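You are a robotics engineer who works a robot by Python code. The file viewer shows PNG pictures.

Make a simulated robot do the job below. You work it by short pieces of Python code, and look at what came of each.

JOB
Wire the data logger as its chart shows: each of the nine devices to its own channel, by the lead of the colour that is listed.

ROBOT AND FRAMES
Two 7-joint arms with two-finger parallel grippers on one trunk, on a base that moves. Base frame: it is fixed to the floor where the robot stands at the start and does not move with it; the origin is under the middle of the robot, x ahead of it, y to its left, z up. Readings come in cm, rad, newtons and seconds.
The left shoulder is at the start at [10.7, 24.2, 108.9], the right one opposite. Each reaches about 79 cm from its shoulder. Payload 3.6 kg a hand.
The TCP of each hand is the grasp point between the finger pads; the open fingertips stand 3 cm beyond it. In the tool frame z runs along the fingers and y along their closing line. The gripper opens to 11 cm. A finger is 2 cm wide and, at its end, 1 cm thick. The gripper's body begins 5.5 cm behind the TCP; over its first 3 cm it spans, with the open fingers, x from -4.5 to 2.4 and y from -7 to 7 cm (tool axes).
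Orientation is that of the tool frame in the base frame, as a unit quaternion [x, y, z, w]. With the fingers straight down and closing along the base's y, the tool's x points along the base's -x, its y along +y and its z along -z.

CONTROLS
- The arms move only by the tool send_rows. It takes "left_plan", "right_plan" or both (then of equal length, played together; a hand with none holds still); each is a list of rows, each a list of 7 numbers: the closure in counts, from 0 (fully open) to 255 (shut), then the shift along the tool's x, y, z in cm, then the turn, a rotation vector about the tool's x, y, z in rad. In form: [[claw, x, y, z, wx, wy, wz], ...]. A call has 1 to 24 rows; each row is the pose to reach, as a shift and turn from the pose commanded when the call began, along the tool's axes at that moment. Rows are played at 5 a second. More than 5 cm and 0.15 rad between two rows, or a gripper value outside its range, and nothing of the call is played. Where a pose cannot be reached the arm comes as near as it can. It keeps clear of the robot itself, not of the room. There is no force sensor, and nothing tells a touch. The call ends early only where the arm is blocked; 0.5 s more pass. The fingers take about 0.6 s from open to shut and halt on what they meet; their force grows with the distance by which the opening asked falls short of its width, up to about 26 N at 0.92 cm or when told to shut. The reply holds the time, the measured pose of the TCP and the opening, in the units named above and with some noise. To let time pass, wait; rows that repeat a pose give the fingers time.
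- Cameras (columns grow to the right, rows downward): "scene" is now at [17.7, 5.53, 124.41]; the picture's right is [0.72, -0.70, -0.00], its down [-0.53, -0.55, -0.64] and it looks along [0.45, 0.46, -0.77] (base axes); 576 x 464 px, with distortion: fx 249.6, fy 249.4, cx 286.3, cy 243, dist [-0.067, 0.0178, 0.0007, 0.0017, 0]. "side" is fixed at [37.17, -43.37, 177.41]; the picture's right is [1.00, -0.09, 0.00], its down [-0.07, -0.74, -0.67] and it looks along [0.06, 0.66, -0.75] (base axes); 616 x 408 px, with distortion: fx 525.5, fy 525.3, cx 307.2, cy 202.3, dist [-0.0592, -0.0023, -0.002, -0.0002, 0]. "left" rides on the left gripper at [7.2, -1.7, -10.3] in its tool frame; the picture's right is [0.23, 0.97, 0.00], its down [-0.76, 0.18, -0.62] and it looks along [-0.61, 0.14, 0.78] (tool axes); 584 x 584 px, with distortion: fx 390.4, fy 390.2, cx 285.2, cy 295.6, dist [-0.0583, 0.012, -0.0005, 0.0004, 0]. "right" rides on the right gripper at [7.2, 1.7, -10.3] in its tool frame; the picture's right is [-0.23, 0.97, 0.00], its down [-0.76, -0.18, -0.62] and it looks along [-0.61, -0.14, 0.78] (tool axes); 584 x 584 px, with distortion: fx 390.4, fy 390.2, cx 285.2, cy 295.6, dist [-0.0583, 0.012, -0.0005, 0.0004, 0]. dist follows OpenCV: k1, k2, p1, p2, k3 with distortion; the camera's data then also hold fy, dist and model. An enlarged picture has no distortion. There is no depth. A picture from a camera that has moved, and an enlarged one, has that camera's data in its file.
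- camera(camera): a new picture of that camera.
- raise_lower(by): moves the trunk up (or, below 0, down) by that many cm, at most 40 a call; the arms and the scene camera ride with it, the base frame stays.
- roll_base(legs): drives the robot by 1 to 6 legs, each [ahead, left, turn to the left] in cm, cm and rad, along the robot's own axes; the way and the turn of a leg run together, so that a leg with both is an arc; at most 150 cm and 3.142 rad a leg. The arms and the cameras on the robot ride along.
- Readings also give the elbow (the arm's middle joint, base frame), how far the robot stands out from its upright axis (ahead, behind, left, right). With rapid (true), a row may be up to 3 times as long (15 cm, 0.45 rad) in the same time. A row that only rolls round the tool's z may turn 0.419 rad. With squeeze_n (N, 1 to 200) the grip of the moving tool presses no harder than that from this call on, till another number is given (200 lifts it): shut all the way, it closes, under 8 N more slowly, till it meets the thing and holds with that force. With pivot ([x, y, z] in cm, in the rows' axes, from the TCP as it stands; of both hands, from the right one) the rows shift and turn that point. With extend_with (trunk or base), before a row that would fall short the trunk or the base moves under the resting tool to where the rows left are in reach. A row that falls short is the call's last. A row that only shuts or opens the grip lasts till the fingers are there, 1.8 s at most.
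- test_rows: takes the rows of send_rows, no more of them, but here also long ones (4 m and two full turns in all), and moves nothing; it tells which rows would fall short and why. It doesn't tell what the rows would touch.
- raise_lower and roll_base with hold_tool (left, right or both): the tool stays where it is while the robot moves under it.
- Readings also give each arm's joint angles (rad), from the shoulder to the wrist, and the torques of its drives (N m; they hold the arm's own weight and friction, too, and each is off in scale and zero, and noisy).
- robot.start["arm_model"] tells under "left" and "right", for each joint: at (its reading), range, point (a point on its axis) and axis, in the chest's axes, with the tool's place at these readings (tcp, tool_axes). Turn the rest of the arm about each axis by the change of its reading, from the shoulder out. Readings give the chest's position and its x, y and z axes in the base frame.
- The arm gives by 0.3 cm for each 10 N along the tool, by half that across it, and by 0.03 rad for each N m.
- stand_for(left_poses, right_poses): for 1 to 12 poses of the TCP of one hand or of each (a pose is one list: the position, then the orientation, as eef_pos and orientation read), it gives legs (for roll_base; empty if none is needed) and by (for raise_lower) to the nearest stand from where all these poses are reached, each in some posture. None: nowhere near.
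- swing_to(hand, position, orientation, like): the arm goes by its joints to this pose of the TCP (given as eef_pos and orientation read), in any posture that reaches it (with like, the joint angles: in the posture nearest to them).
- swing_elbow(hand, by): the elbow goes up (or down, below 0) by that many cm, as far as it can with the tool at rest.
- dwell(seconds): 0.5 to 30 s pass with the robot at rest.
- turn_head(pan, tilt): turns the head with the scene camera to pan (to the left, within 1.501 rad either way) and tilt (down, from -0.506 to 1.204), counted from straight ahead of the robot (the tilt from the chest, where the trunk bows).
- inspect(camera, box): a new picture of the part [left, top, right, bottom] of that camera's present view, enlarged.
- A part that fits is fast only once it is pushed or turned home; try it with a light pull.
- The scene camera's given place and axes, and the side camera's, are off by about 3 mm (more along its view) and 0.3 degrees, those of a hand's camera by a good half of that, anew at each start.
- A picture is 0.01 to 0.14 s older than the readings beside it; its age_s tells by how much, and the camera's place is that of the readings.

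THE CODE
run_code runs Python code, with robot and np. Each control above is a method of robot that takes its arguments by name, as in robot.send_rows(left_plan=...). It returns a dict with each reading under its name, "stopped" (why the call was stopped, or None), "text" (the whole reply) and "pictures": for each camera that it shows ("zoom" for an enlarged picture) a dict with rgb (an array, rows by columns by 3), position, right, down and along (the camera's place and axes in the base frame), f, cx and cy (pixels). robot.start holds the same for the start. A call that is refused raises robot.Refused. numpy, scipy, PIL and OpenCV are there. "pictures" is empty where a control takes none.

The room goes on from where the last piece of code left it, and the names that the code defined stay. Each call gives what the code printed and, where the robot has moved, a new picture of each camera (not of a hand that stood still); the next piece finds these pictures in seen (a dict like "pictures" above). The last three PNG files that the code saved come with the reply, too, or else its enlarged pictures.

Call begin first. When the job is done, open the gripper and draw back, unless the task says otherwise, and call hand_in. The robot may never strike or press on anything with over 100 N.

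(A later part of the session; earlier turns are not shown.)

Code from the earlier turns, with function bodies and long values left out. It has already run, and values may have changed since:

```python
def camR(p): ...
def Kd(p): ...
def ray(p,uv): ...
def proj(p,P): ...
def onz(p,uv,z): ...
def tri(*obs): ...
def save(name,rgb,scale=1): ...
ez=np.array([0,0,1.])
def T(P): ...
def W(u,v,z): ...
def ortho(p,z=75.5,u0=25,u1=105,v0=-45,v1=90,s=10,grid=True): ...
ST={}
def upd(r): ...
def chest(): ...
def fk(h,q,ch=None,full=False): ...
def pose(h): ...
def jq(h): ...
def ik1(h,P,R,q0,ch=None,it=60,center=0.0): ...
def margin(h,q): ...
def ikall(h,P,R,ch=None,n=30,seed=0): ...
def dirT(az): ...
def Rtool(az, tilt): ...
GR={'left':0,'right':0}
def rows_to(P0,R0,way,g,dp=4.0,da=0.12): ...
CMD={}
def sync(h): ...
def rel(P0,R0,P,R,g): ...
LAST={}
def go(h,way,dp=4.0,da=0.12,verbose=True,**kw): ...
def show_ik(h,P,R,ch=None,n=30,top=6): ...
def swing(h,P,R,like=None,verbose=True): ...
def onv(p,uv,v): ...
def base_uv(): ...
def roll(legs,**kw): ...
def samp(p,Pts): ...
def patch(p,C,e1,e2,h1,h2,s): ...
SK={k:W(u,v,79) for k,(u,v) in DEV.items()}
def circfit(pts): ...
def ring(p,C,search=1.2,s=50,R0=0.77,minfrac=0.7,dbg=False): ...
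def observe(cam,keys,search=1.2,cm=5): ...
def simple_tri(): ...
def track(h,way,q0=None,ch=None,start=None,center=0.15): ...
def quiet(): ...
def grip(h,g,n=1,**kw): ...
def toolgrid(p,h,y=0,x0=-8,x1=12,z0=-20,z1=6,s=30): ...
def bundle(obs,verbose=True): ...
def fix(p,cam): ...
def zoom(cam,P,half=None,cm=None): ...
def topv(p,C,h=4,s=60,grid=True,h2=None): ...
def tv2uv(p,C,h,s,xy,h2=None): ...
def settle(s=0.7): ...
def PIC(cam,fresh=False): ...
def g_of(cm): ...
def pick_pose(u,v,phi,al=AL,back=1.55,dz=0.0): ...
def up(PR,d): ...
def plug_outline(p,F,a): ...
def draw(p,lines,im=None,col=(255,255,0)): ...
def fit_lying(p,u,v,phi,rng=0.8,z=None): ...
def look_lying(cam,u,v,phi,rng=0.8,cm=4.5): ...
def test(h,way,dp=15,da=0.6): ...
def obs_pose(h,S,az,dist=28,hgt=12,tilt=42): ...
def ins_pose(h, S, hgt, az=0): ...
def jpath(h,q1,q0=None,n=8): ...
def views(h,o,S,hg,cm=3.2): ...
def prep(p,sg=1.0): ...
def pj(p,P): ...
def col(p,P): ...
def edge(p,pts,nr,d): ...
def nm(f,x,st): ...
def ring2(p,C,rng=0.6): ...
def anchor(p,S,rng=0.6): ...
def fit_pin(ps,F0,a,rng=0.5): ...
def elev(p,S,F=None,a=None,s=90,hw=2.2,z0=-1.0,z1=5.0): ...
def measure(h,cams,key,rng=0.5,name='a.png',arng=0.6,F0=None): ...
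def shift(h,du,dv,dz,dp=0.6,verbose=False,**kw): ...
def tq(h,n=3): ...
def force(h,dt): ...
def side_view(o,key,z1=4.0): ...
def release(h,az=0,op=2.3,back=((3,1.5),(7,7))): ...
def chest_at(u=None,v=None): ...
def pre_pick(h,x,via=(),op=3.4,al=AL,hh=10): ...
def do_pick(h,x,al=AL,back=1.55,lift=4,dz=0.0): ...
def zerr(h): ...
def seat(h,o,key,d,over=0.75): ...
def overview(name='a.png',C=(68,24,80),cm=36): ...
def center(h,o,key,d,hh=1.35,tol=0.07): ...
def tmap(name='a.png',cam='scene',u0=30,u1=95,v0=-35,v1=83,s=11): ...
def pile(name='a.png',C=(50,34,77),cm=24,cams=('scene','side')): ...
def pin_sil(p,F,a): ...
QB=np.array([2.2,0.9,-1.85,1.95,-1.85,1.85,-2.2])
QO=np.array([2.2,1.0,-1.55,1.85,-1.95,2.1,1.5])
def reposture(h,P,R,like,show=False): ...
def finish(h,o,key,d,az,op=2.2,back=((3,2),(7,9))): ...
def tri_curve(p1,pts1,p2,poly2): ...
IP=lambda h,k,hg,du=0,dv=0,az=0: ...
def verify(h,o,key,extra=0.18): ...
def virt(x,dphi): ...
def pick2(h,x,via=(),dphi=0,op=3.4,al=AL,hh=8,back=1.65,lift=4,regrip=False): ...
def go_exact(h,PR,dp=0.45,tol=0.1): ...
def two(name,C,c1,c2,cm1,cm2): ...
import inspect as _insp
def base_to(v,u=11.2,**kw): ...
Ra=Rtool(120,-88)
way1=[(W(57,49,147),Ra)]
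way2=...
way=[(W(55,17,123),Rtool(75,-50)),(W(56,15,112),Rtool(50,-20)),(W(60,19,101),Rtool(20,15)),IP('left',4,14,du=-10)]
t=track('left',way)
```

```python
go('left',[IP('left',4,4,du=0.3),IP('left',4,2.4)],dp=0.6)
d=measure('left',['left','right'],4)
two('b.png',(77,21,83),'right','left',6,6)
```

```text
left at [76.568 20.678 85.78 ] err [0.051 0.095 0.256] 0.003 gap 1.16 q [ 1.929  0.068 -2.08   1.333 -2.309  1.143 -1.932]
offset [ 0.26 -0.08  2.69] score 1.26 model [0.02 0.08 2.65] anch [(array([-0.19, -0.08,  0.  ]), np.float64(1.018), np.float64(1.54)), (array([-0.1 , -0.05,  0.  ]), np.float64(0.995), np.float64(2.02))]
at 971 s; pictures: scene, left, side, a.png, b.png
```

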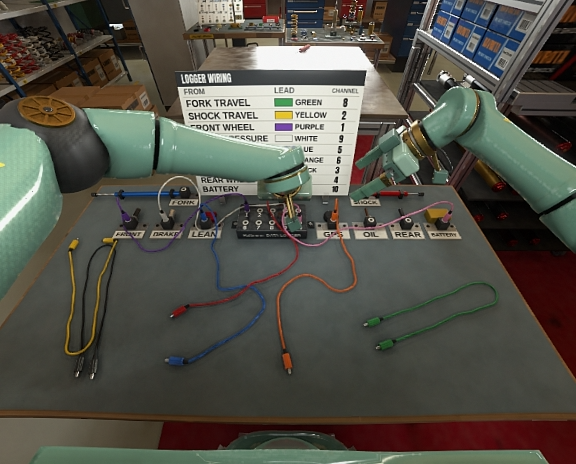

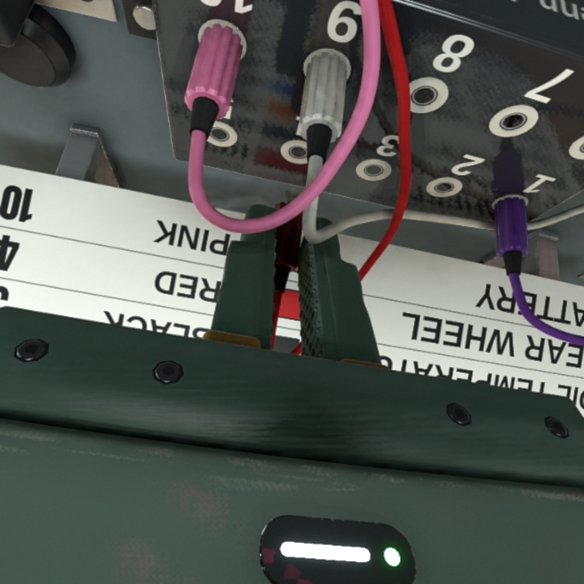

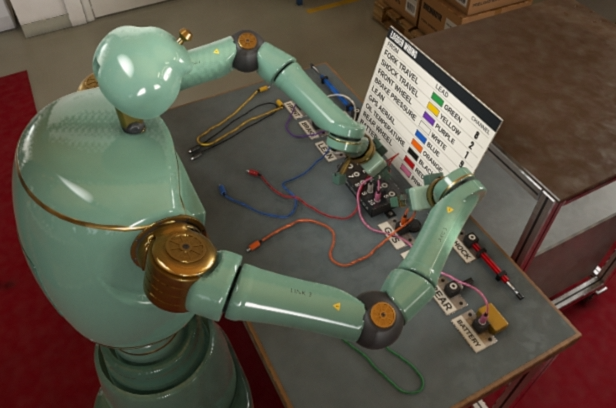

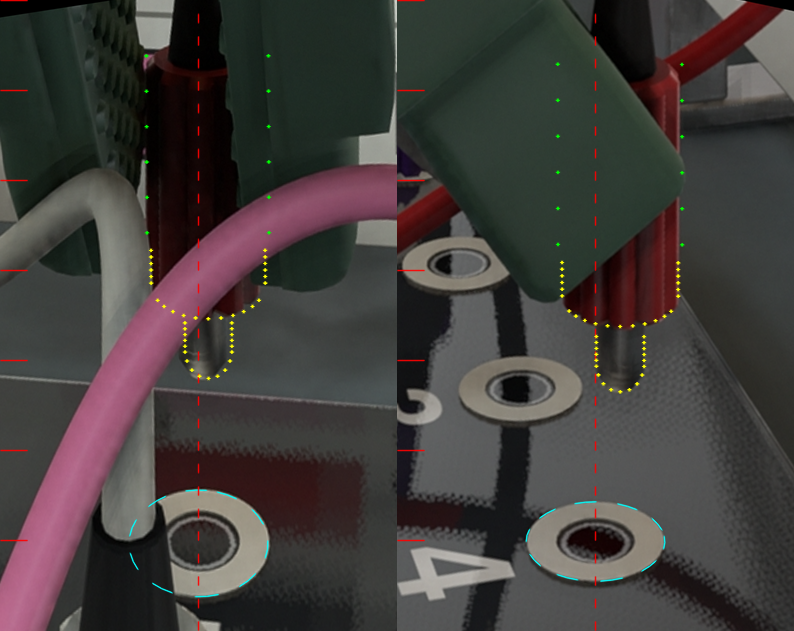

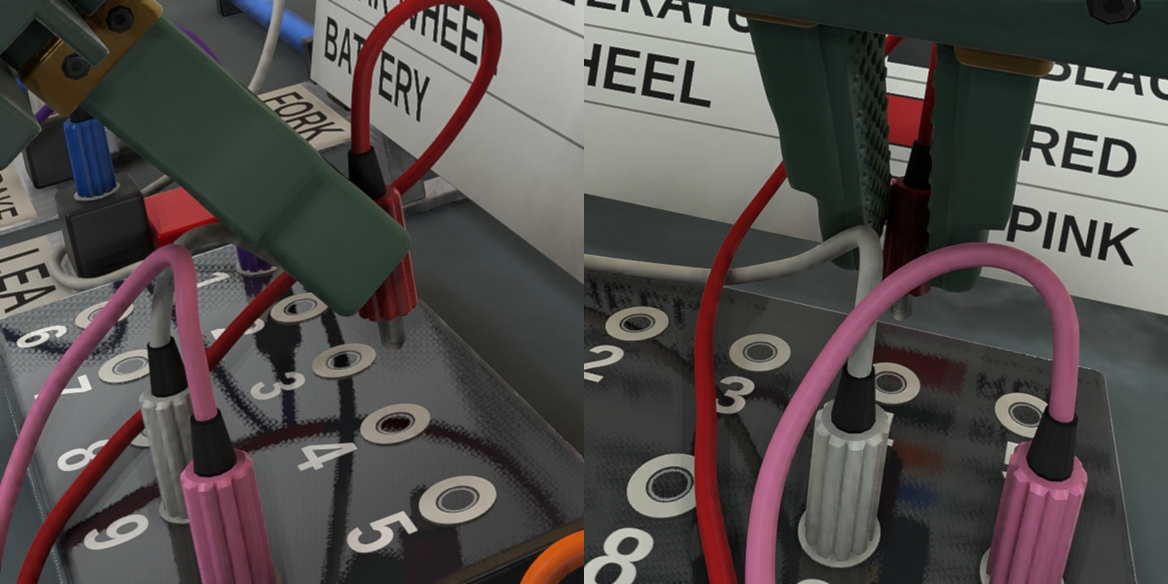

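```python
ok=finish('left','right',4,d,0,op=2.0,back=((1.5,2),(6,9)));print(ok)
```

```text
offset [-0.42  0.49  1.16] score 1.0 model [-0.16 -0.05  1.31] anch [(array([-0.32,  0.49,  0.  ]), np.float64(1.082), np.float64(0.66)), (array([-0.09, -0.05,  0.  ]), np.float64(0.992), np.float64(1.49))]
large offset
False
at 973 s; pictures: scene, left, side, b.png
```

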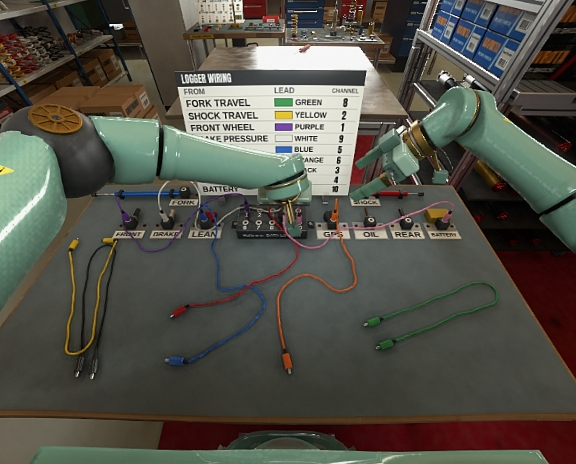

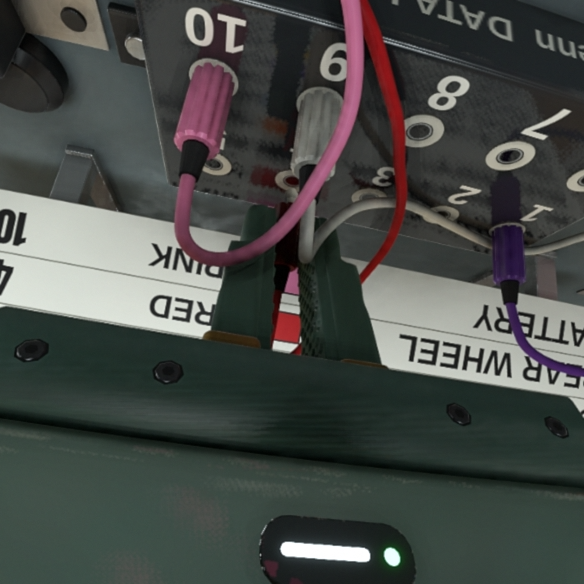

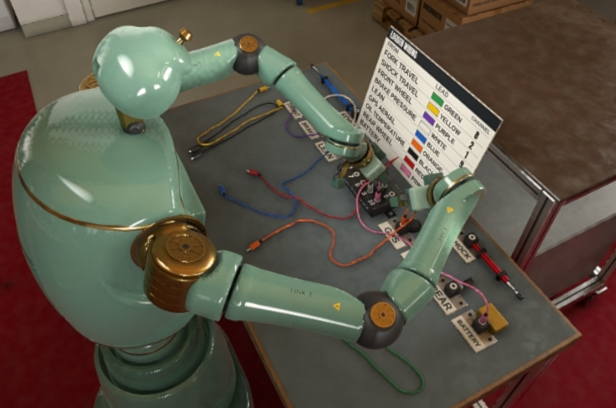

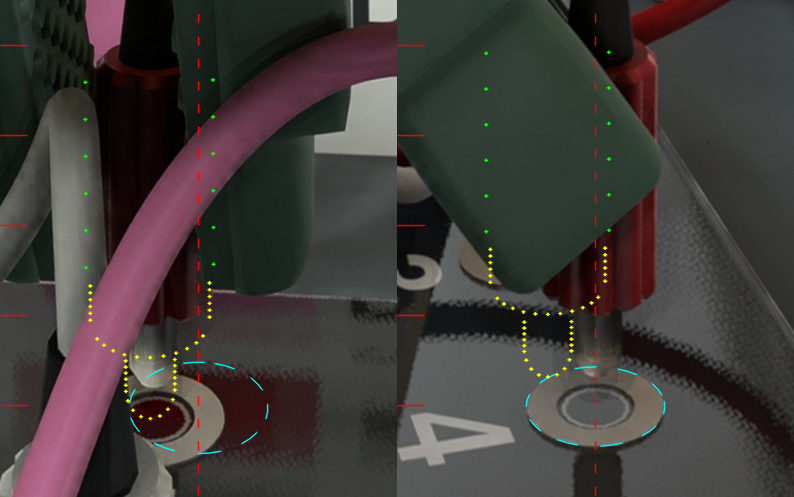

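```python
d=np.array([0.04,0.0,1.3])
ok=seat('left','right',4,d);print(ok)
```

```text
asked 0.45 face at 0.86 gap 1.16
pin did not enter
 asked 1.30 face at 1.38 gap 1.17
False
at 976 s; pictures: scene, side, a.png
```

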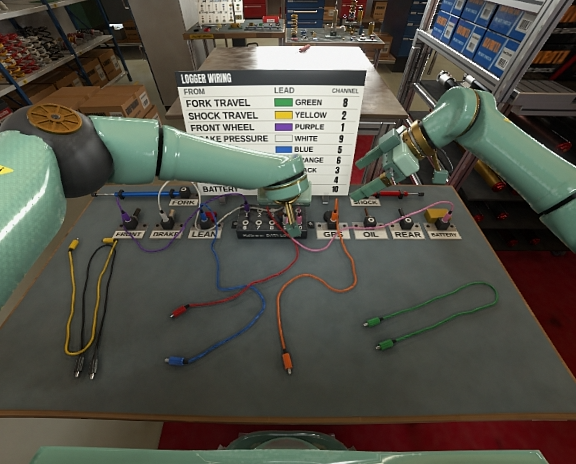

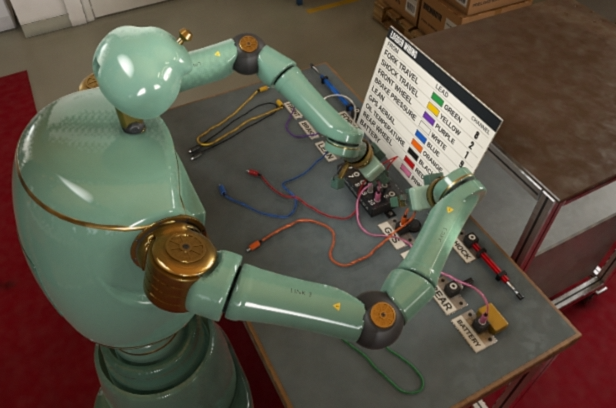

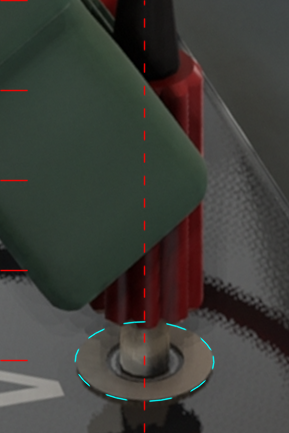

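```python
def push(h,o,key,steps,f0=None):
    # steps: relative commanded heights; prints measured TCP travel
    settle(0.5);z0=pose(h)[0][2];zc=CMD[h][0][2];ims=[]
    for s in steps:
        shift(h,0,0,zc+s-CMD[h][0][2],dp=0.25);settle(0.5)
        print(' asked %.2f moved %.2f gap %.2f'%(s,pose(h)[0][2]-z0,ST[h+'_finger_gap']),T(pose(h)[0]-CMD[h][0]).round(2));ims.append(side_view(o,key))
    save('a.png',np.hstack(ims))
push('left','right',4,[-0.8,-1.3,-1.7,-2.0])
two('b.png',(77,21,82),'right','left',5,5)
```

```text
asked -0.80 moved -0.62 gap 1.16 [-0.15 -0.02  0.5 ]
 asked -1.30 moved -0.74 gap 1.16 [0.02 0.1  0.88]
 asked -1.70 moved -1.19 gap 1.16 [-0.08 -0.03  0.83]
 asked -2.00 moved -1.35 gap 1.16 [-0.01 -0.06  0.97]
at 981 s; pictures: scene, left, side, a.png, b.png
```

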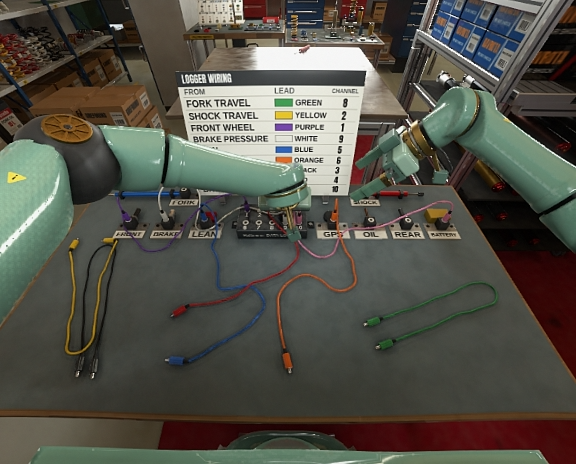

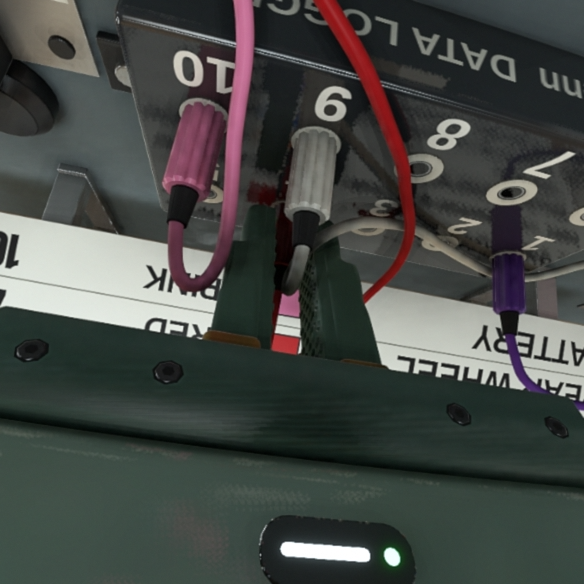

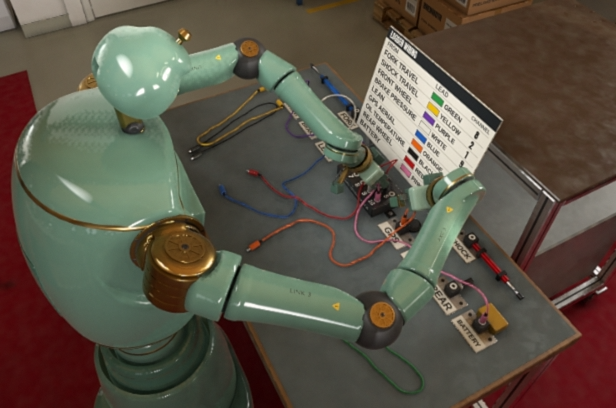

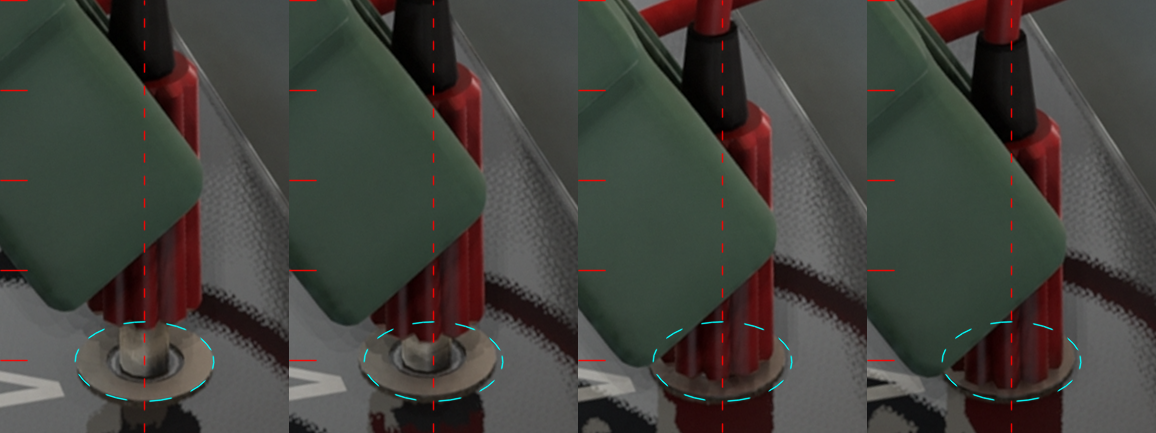

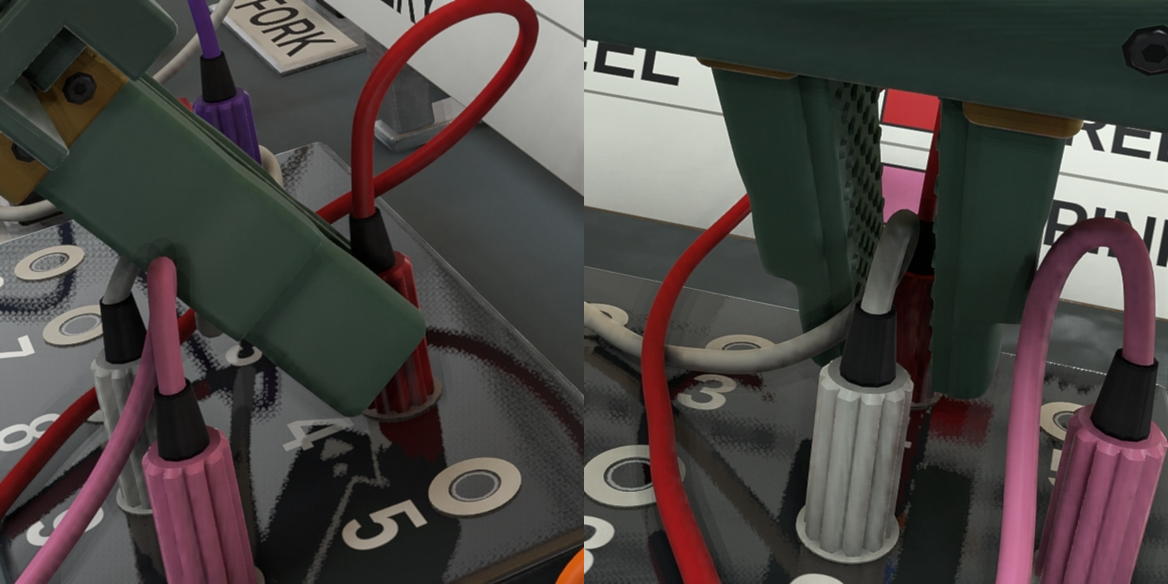

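```python
push('left','right',4,[-0.15,0.5,0.85])
```

```text
!! short left err 1.116543272100354 0.013981665030079875 time: 981.8
left_eef_pos: [63.36, 47.08, 83.15]
left_orientation: [-0.177, 0.935, 0.055, 0.302]
left_finger_gap: 1.16
left_joint angles: [1.874, 0.056, -2.107, 1.318, -2.368, 1.112, -1.869]
left_joint torques: [8.63, -0.21, 2.78, -0.44, 0.97, 0.28, -0.1]
left_elbow: [33.26, 59.92, 111.19]
right_eef_pos: [68.85, 30.31, 93.76]
right_orientation: [0.702, -0.625, -0.256, -0.228]
right_finger_gap: 10.9
 asked -0.15 moved -0.01 gap 1.16 [0.01 0.01 0.  ]
 asked 0.50 moved -0.07 gap 1.16 [-0.01  0.21  0.4 ]
 asked 0.85 moved -0.06 gap 1.16 [0.01 0.21 0.06]
at 985 s; pictures: scene, side, a.png
```

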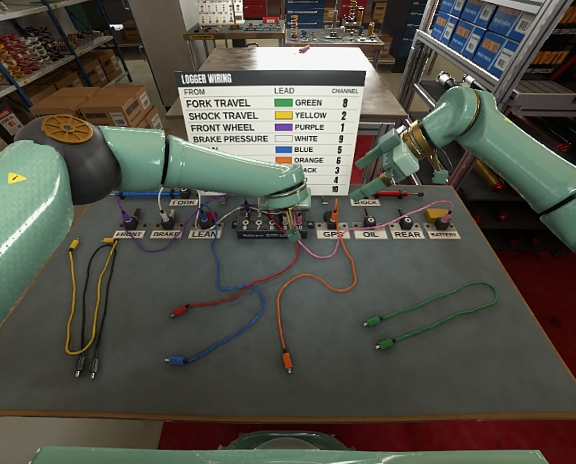

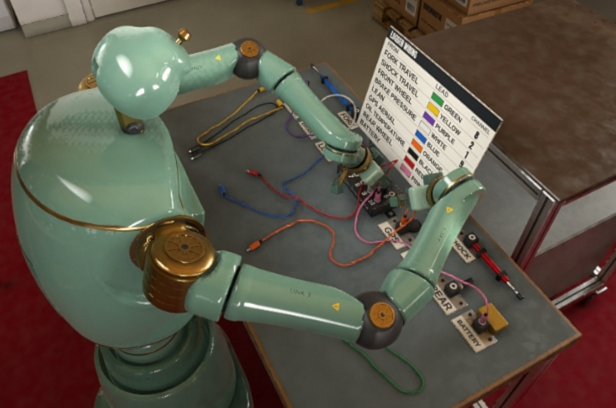

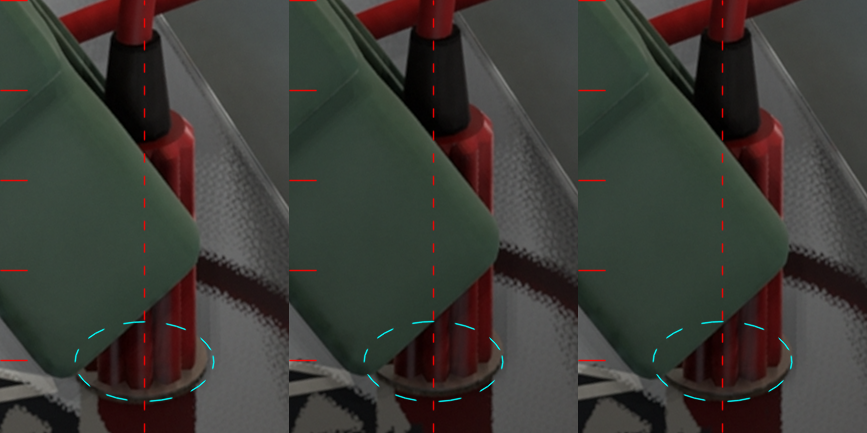

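```python
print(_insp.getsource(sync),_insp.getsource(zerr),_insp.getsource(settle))
print(ST['left_joint torques'])
print(LAST['r']['text'][:300])
r=robot.test_rows(left_plan=[[255,0,0,0,0,0,0]]);print(r['text'])
```

```text
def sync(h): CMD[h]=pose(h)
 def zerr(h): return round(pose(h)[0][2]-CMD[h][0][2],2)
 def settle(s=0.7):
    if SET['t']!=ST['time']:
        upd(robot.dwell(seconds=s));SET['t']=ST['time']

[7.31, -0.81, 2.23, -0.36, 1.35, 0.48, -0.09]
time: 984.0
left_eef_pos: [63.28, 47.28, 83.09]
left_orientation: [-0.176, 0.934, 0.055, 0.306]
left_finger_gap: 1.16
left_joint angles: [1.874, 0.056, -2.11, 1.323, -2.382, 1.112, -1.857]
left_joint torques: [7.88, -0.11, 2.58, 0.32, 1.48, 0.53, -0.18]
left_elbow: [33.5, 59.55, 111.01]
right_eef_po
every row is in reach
at 985 s; pictures: scene, side
```

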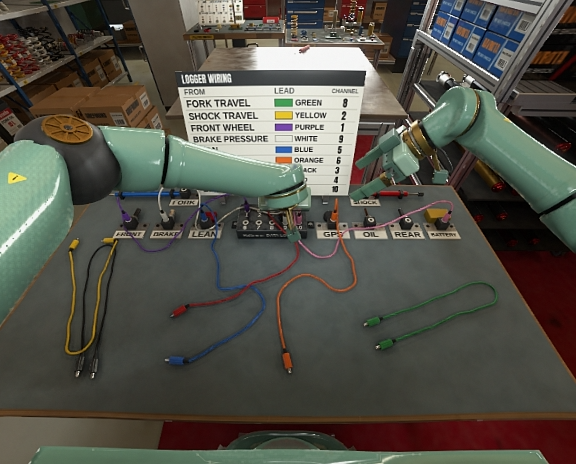

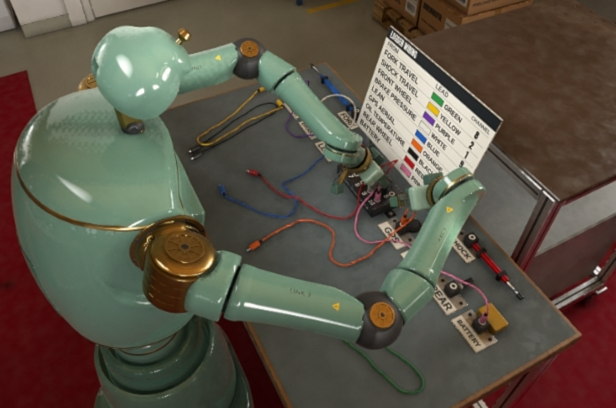

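```python
P,R=CMD['left'];Rn=IP('left',4,0)[1];CMD['left']=(P-1.11*ez,Rn)
def raw(h,dz):
    P,R=CMD[h];Pn=P+dz*ez
    upd(robot.send_rows(**{h+'_plan':[rel(P,R,Pn,R,GR[h])]}));CMD[h]=(Pn,R);settle(0.5)
    print(' z %.2f err %s'%(pose(h)[0][2],T(pose(h)[0]-CMD[h][0]).round(2)),ST[h+'_joint torques'])
for s in (0.35,0.3,0.2,0.2): raw('left',s)
save('a.png',side_view('right',4))
```

```text
z 83.11 err [0.01 0.22 0.83] [10.02, -0.62, 3.54, -0.28, 1.1, 0.62, -0.07]
 z 83.12 err [0.02 0.23 0.54] [12.62, -0.05, 4.86, -0.83, 0.63, 0.64, -0.12]
 z 83.13 err [0.02 0.23 0.35] [14.89, 0.18, 5.32, -1.54, 0.27, 0.6, -0.08]
 z 83.14 err [0.02 0.24 0.16] [16.59, 0.37, 6.15, -1.72, -0.03, 0.59, -0.11]
at 988 s; pictures: scene, side, a.png
```

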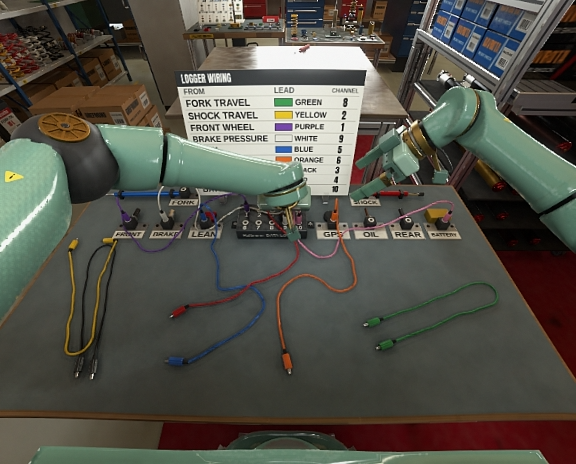

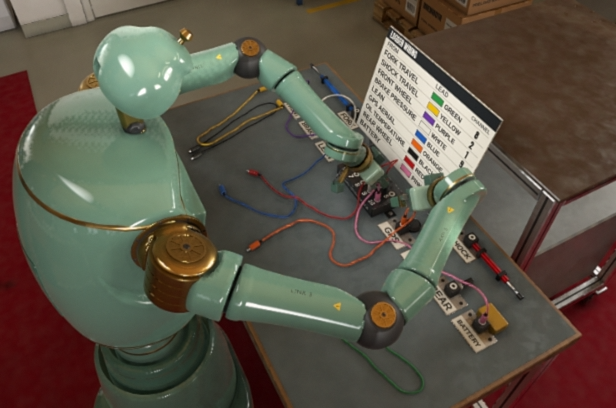

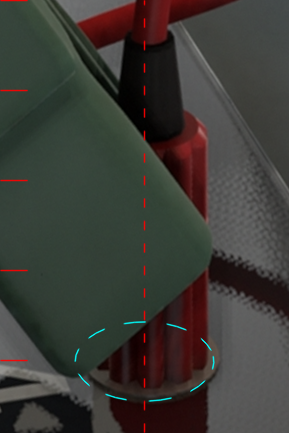

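```python
z0=pose('left')[0][2];raw('left',0.3);z1=pose('left')[0][2];print(z1-z0)
if z1-z0<0.1:
    raw('left',-0.45)
    grip('left',g_of(2.0),n=2)
    P,R=CMD['left']
    go('left',[(P+W(-0.8,0.1,2),R),(P+W(-5,0.1,9),R)],dp=1.0)
    settle();two('a.png',(77,22,83),'right','left',7,7)
```

```text
z 83.21 err [ 0.05  0.1  -0.07] [19.77, 0.73, 7.31, -3.26, -0.68, 0.45, -0.1]
0.06999999999999318
 z 83.19 err [0.03 0.1  0.36] [15.15, 1.05, 4.77, -1.81, -0.02, 0.54, -0.13]
left grip 208 gap 2.06
left at [71.1   20.821 92.1  ] err [-0.102  0.125  0.275] 0.007 gap 2.06 q [ 2.119  0.14  -2.058  1.641 -2.299  1.279 -1.829]
at 995 s; pictures: scene, left, side, a.png
```

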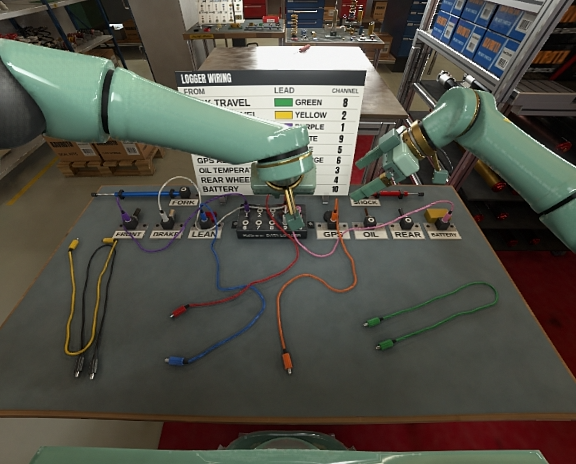

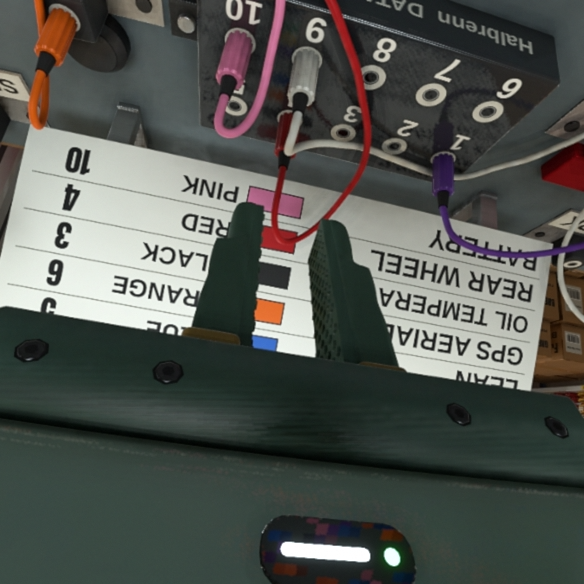

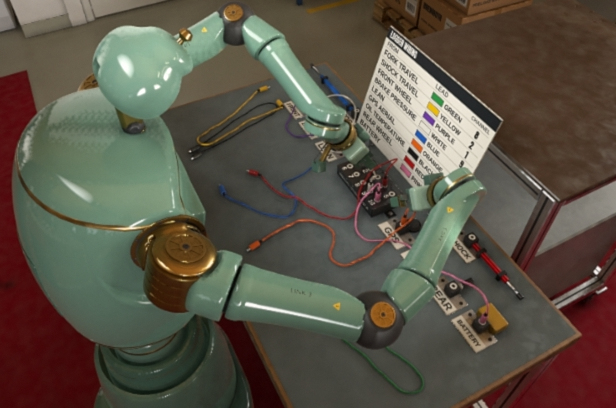

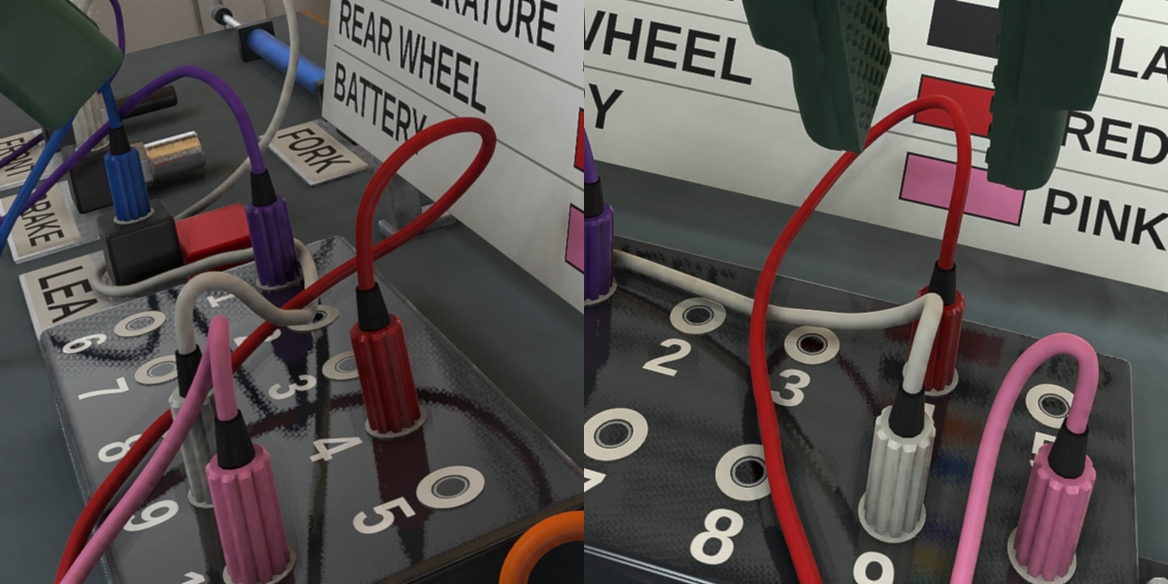

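```python
def to_right_picks(bv=None):
    bv=base_uv()[0][1]
    go('left',[(W(62,bv+10,102),Rtool(0,25)),(W(58,bv+30,104),Rtool(0,10))],verbose=False)
    grip('left',0)
    reposture('left',W(60,bv+40,106),Rtool(-80,15),QO)
    go('right',(W(62,bv-30,104),Rtool(78,15)),verbose=False)
    reposture('right',W(58,bv-26,103),Rtool(-40,0),QB)
def to_left_picks():
    bv=base_uv()[0][1]
    go('right',(W(58,bv-30,104),Rtool(-20,5)),verbose=False)
    grip('right',0)
    reposture('right',W(58,bv-38,105),Rtool(80,12),QO)
    go('left',(W(60,bv+34,105),Rtool(-75,15)),verbose=False)
    reposture('left',W(58,bv+28,103),Rtool(40,0),QB)
to_right_picks()
tmap()
```

```text
left grip 0 gap 10.96
goal [ 2.175  1.253 -1.596  1.637 -1.962  2.168  1.445] 0.0 margin 0.69
tcp range [ 58.  50. 104.] [ 60.  60. 106.]
left at [ 60.094  60.072 106.   ] err [0.094 0.048 0.   ] 0.005 q [ 2.196  1.257 -1.621  1.644 -1.951  2.157  1.45 ] t 1002.8
goal [ 2.278  0.973 -1.765  1.966 -1.93   2.034 -2.139] 0.0 margin 0.55
tcp range [ 58. -10. 103.] [ 62.  -6. 104.]
right at [ 58.048  -5.916 103.03 ] err [0.048 0.06  0.03 ] 0.003 q [ 2.281  0.974 -1.768  1.97  -1.927  2.028 -2.133] t 1008.5
at 1009 s; pictures: scene, right, left, side, a.png
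```

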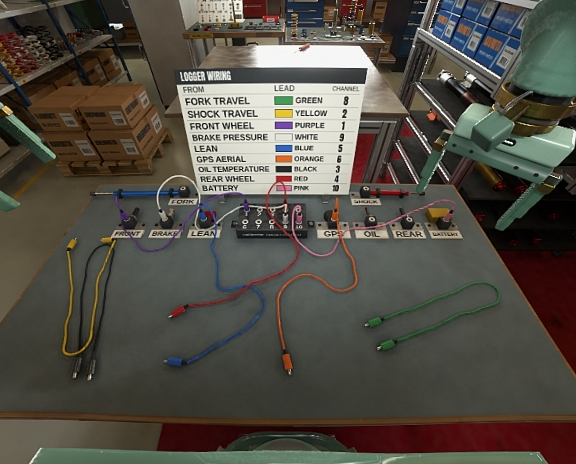

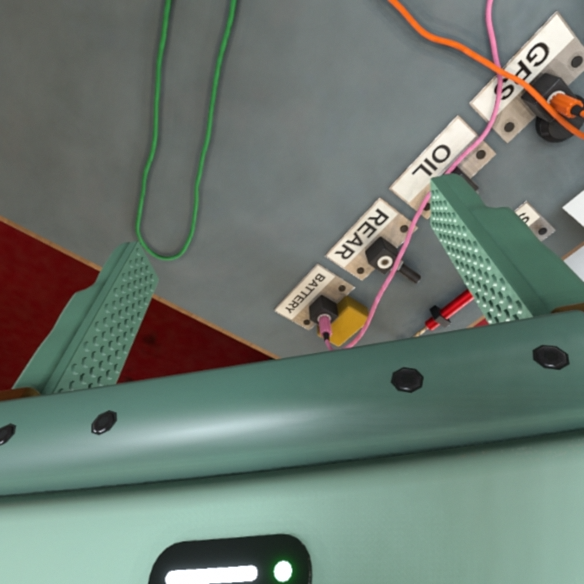

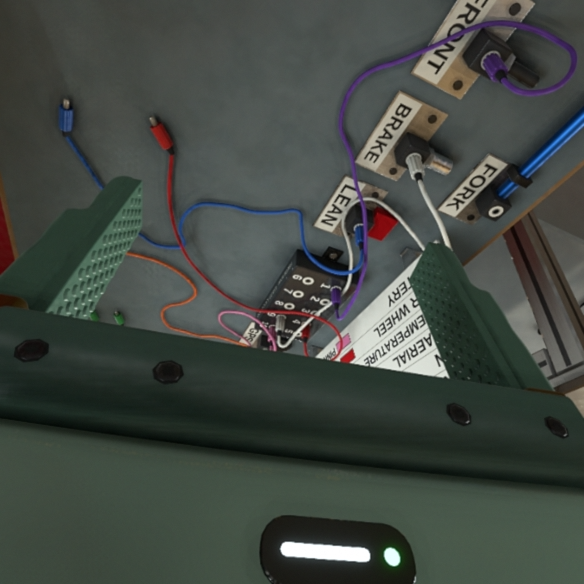

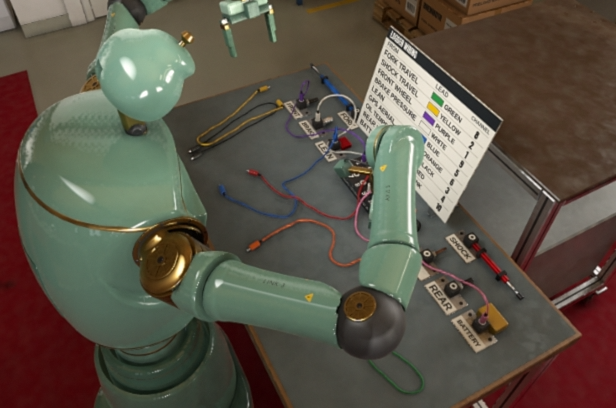

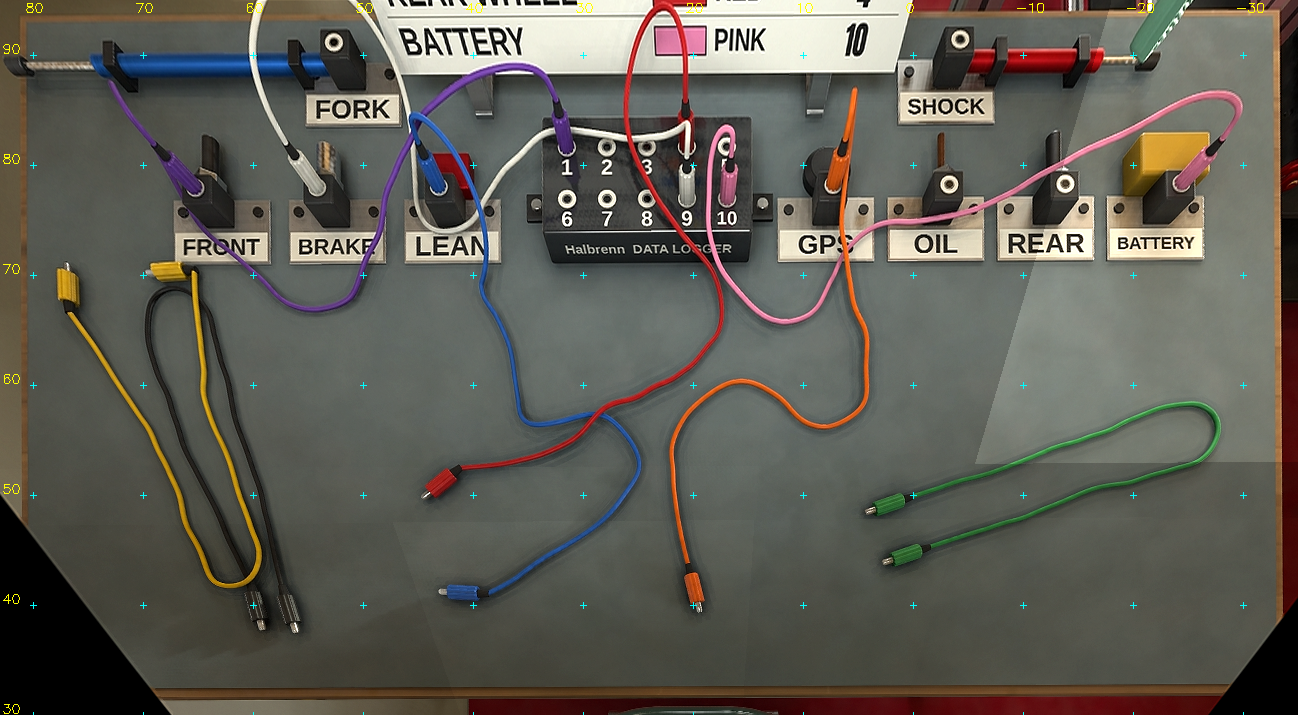

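```python
x,im=look_lying('scene',50.2,44,131,1.2)
go('left',(W(60,68,108),Rtool(-80,15)),verbose=False)
PR=pick2('right',x,via=[(W(57,20,99),Rtool(-50,-35))],hh=8)
```

```text
scene plug [ 50.15  43.7  128.99]
track (array([ 1.316, -0.17 , -1.524,  0.96 , -1.433,  1.272, -1.782]), 0.23, np.float64(95.6), np.float64(0.0))
right grip 175 gap 3.4
right at [52.273 41.162 81.17 ] err [-0.096  0.205  0.13 ] 0.003 gap 3.4 q [ 1.33  -0.159 -1.473  1.018 -1.491  1.302 -1.717]
right plug [ 50.02  43.65 129.34]
right plug [ 50.2   43.67 129.39]
right at [52.458 41.004 78.55 ] err [0.01  0.062 0.01 ] 0.004 gap 3.4 q [ 1.293 -0.187 -1.489  0.922 -1.482  1.316 -1.812]
right grip 255 gap 1.18
right at [52.472 41.041 82.56 ] err [0.025 0.099 0.02 ] 0.004 gap 1.18 q [ 1.358 -0.15  -1.468  1.042 -1.484  1.318 -1.702]
at 1021 s; pictures: scene, right, left, side, a.png
```

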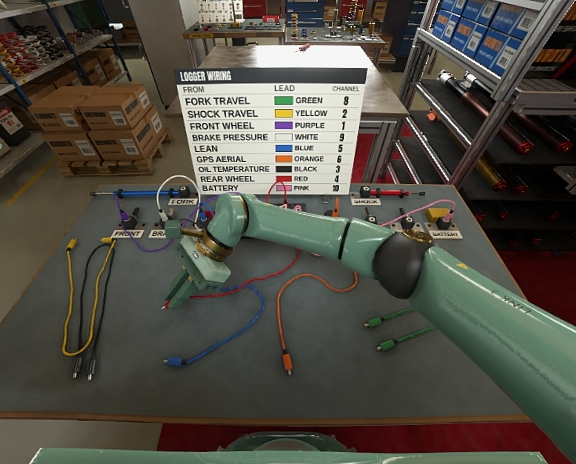

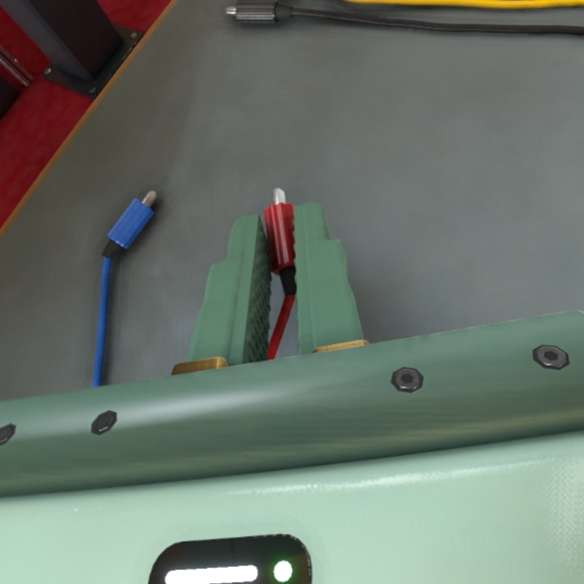

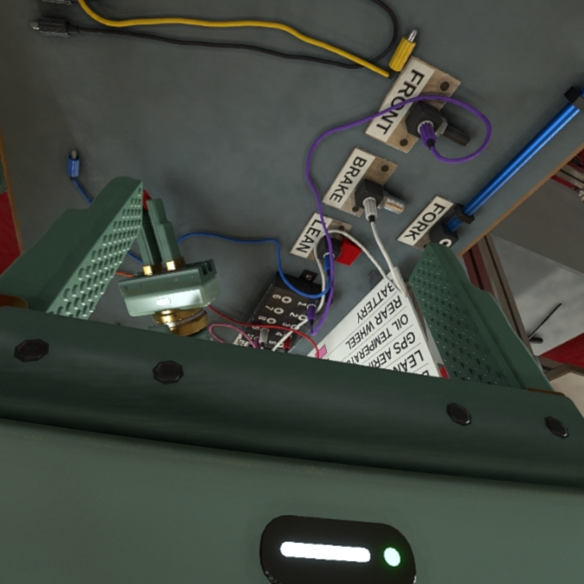

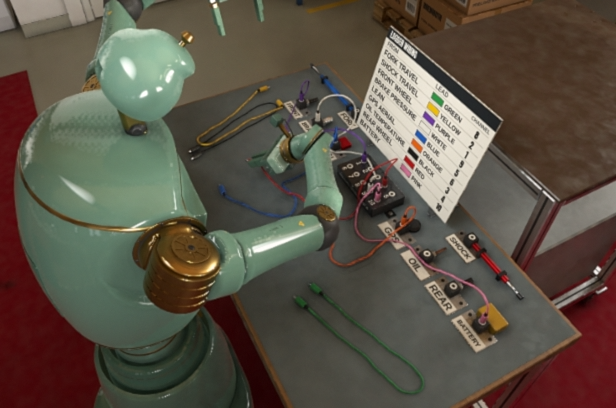

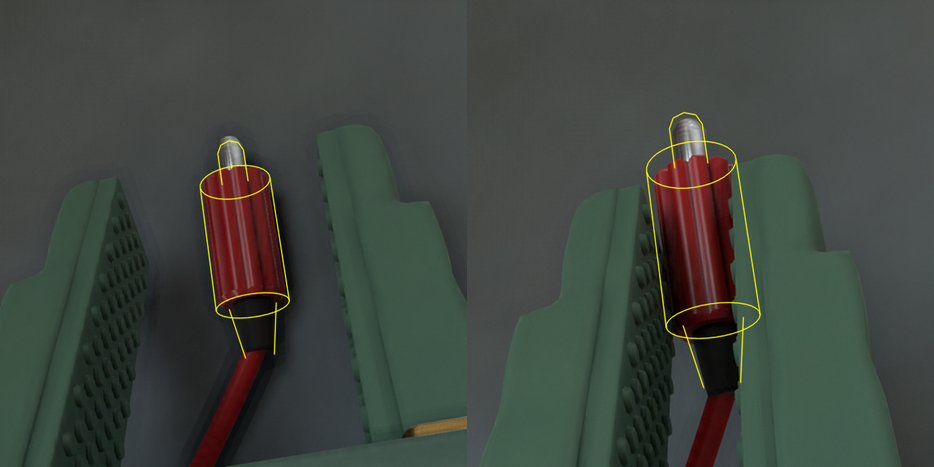

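```python
way=[(W(54,37,96),Rtool(-50,-55)),(W(58,26,115),Rtool(-50,-55)),(W(62,16,128),Rtool(-45,-45)),(W(68,-2,124),Rtool(-30,-15)),(W(70,-12,114),Rtool(-15,10))]
t=track('right',way);print(t)
if t[3]<0.3:
    go('right',way,dp=2.2)
    settle();two('a.png',(76,12,88),'scene','side',20,22)
```

```text
(array([ 2.578,  0.715, -2.084,  1.324, -1.812,  1.98 , -2.982]), 0.02, np.float64(98.4), np.float64(24.21))
at 1021 s; pictures: none, as the robot has not moved
```

```python
cands={
'A':[(W(54,37,96),Rtool(-50,-55)),(W(58,26,115),Rtool(-60,-60)),(W(62,16,127),Rtool(-75,-65)),(W(66,-4,122),Rtool(-75,-60)),(W(66,-16,108),Rtool(-60,-35)),(W(66,-14,98),Rtool(-20,10)),IP('right','REAR',12,du=-5)],
'B':[(W(54,37,96),Rtool(-50,-55)),(W(58,26,115),Rtool(-70,-60)),(W(62,16,126),Rtool(-85,-65)),(W(66,-4,120),Rtool(-85,-60)),(W(64,-14,104),Rtool(-65,-35)),(W(64,-12,97),Rtool(-20,10)),IP('right','REAR',12,du=-5)],
'C':[(W(54,37,96),Rtool(-50,-45)),(W(58,26,108),Rtool(-40,0)),(W(62,16,120),Rtool(-20,35)),(W(68,-4,120),Rtool(0,50)),(W(68,-14,108),Rtool(0,45)),IP('right','REAR',12,du=-5)]}
for k,w in cands.items():
    print(k,[track('right',w[:i])[1:] for i in range(2,len(w)+1)],track('right',w)[0].round(2))
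```

```text
A [(0.3, np.float64(98.4), np.float64(0.0)), (0.3, np.float64(98.4), np.float64(0.0)), (0.3, np.float64(98.4), np.float64(0.0)), (0.19, np.float64(98.4), np.float64(0.0)), (0.19, np.float64(98.4), np.float64(0.0)), (0.19, np.float64(98.4), np.float64(0.0))] [ 2.06  1.16 -1.86  2.01 -2.37  1.29 -2.51]
B [(0.3, np.float64(98.4), np.float64(0.0)), (0.3, np.float64(98.4), np.float64(0.0)), (0.3, np.float64(98.4), np.float64(0.0)), (0.3, np.float64(98.4), np.float64(0.0)), (0.3, np.float64(98.4), np.float64(0.0)), (0.3, np.float64(98.4), np.float64(0.0))] [ 2.05  1.16 -1.86  2.01 -2.37  1.29 -2.51]
C [(0.3, np.float64(99.0), np.float64(0.0)), (0.29, np.float64(99.0), np.float64(0.0)), (0.29, np.float64(99.0), np.float64(0.0)), (0.29, np.float64(99.0), np.float64(0.0)), (0.29, np.float64(99.0), np.float64(0.0))] [ 2.05  1.16 -1.85  2.01 -2.37  1.29 -2.52]
at 1021 s; pictures: none, as the robot has not moved
```

```python
w=cands['C'][:4]+[(W(68,-12,114),Rtool(0,48))]
go('right',w,dp=2.2)
OP=obs_pose('left',SK[4],-60,34,22,40);print(T(OP[0]),track('left',[OP]))
go('left',OP)
settle();two('a.png',(77,14,86),'left','side',14,22)
```

```text
right at [ 67.79  -12.019 113.87 ] err [-0.21  -0.019 -0.13 ] 0.004 gap 1.17 q [ 2.641  1.145 -1.998  2.03  -2.178  1.412 -2.615]
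[68.947 40.367 98.208] (array([ 1.678,  1.003, -1.304,  1.805, -1.76 ,  1.255,  2.499]), 0.5, np.float64(108.0), np.float64(0.0))
left at [69.065 40.602 98.   ] err [ 0.117  0.234 -0.208] 0.003 gap 10.96 q [ 1.723  1.011 -1.384  1.798 -1.716  1.203  2.498]
at 1033 s; pictures: scene, right, left, side, a.png
```

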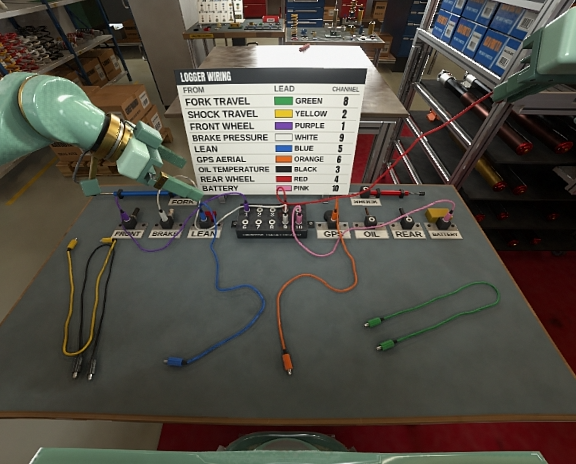

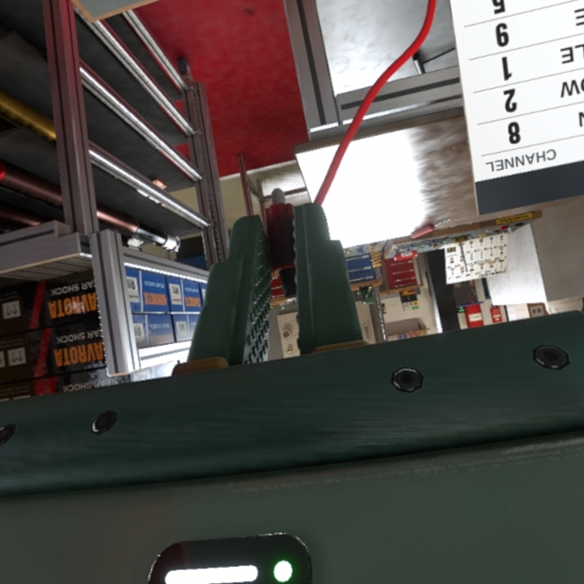

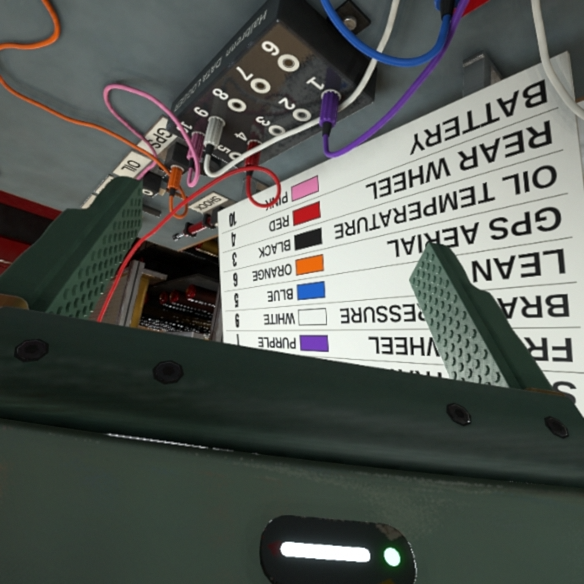

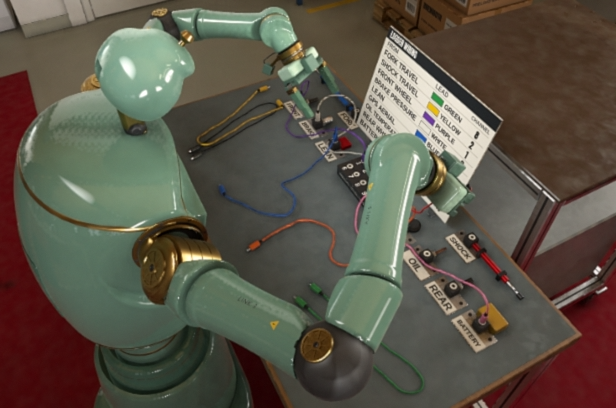

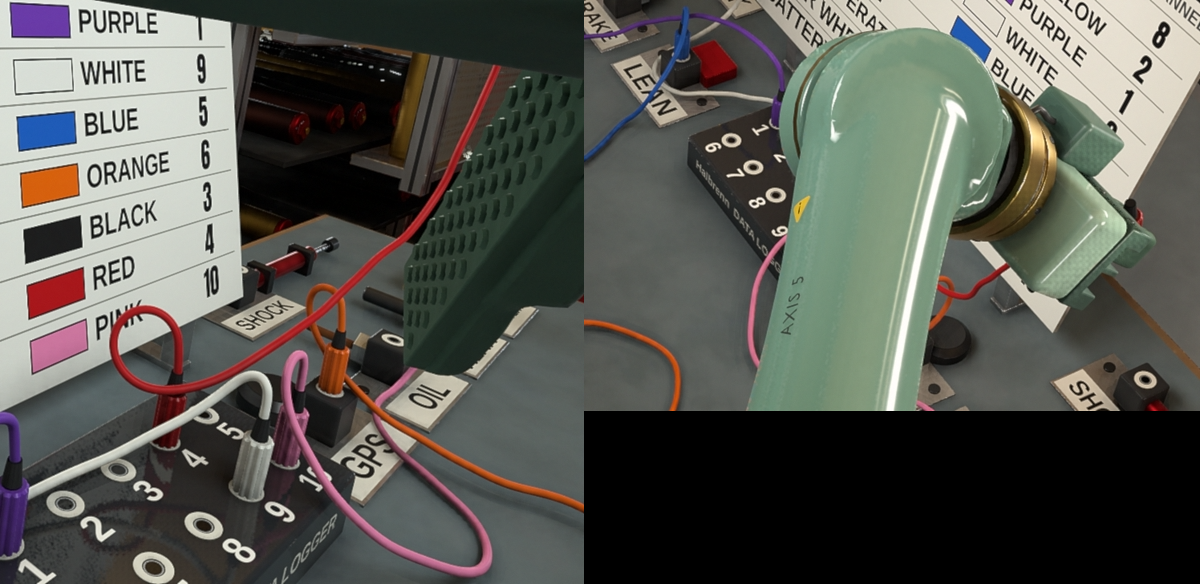

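```python
w=[(W(58,-12,110),Rtool(0,45)),(W(53,-13,100),Rtool(0,40)),(W(54,-13,90),Rtool(0,35))]
t=track('right',w);print(t)
if t[3]<0.3:
    go('right',w,dp=2.0)
    settle();two('a.png',(74,8,82),'left','scene',16,20)
```

```text
(array([ 1.495,  1.557, -1.46 ,  2.493, -2.681,  1.372, -2.386]), 0.02, np.float64(109.2), np.float64(8.09))
at 1033 s; pictures: none, as the robot has not moved
```

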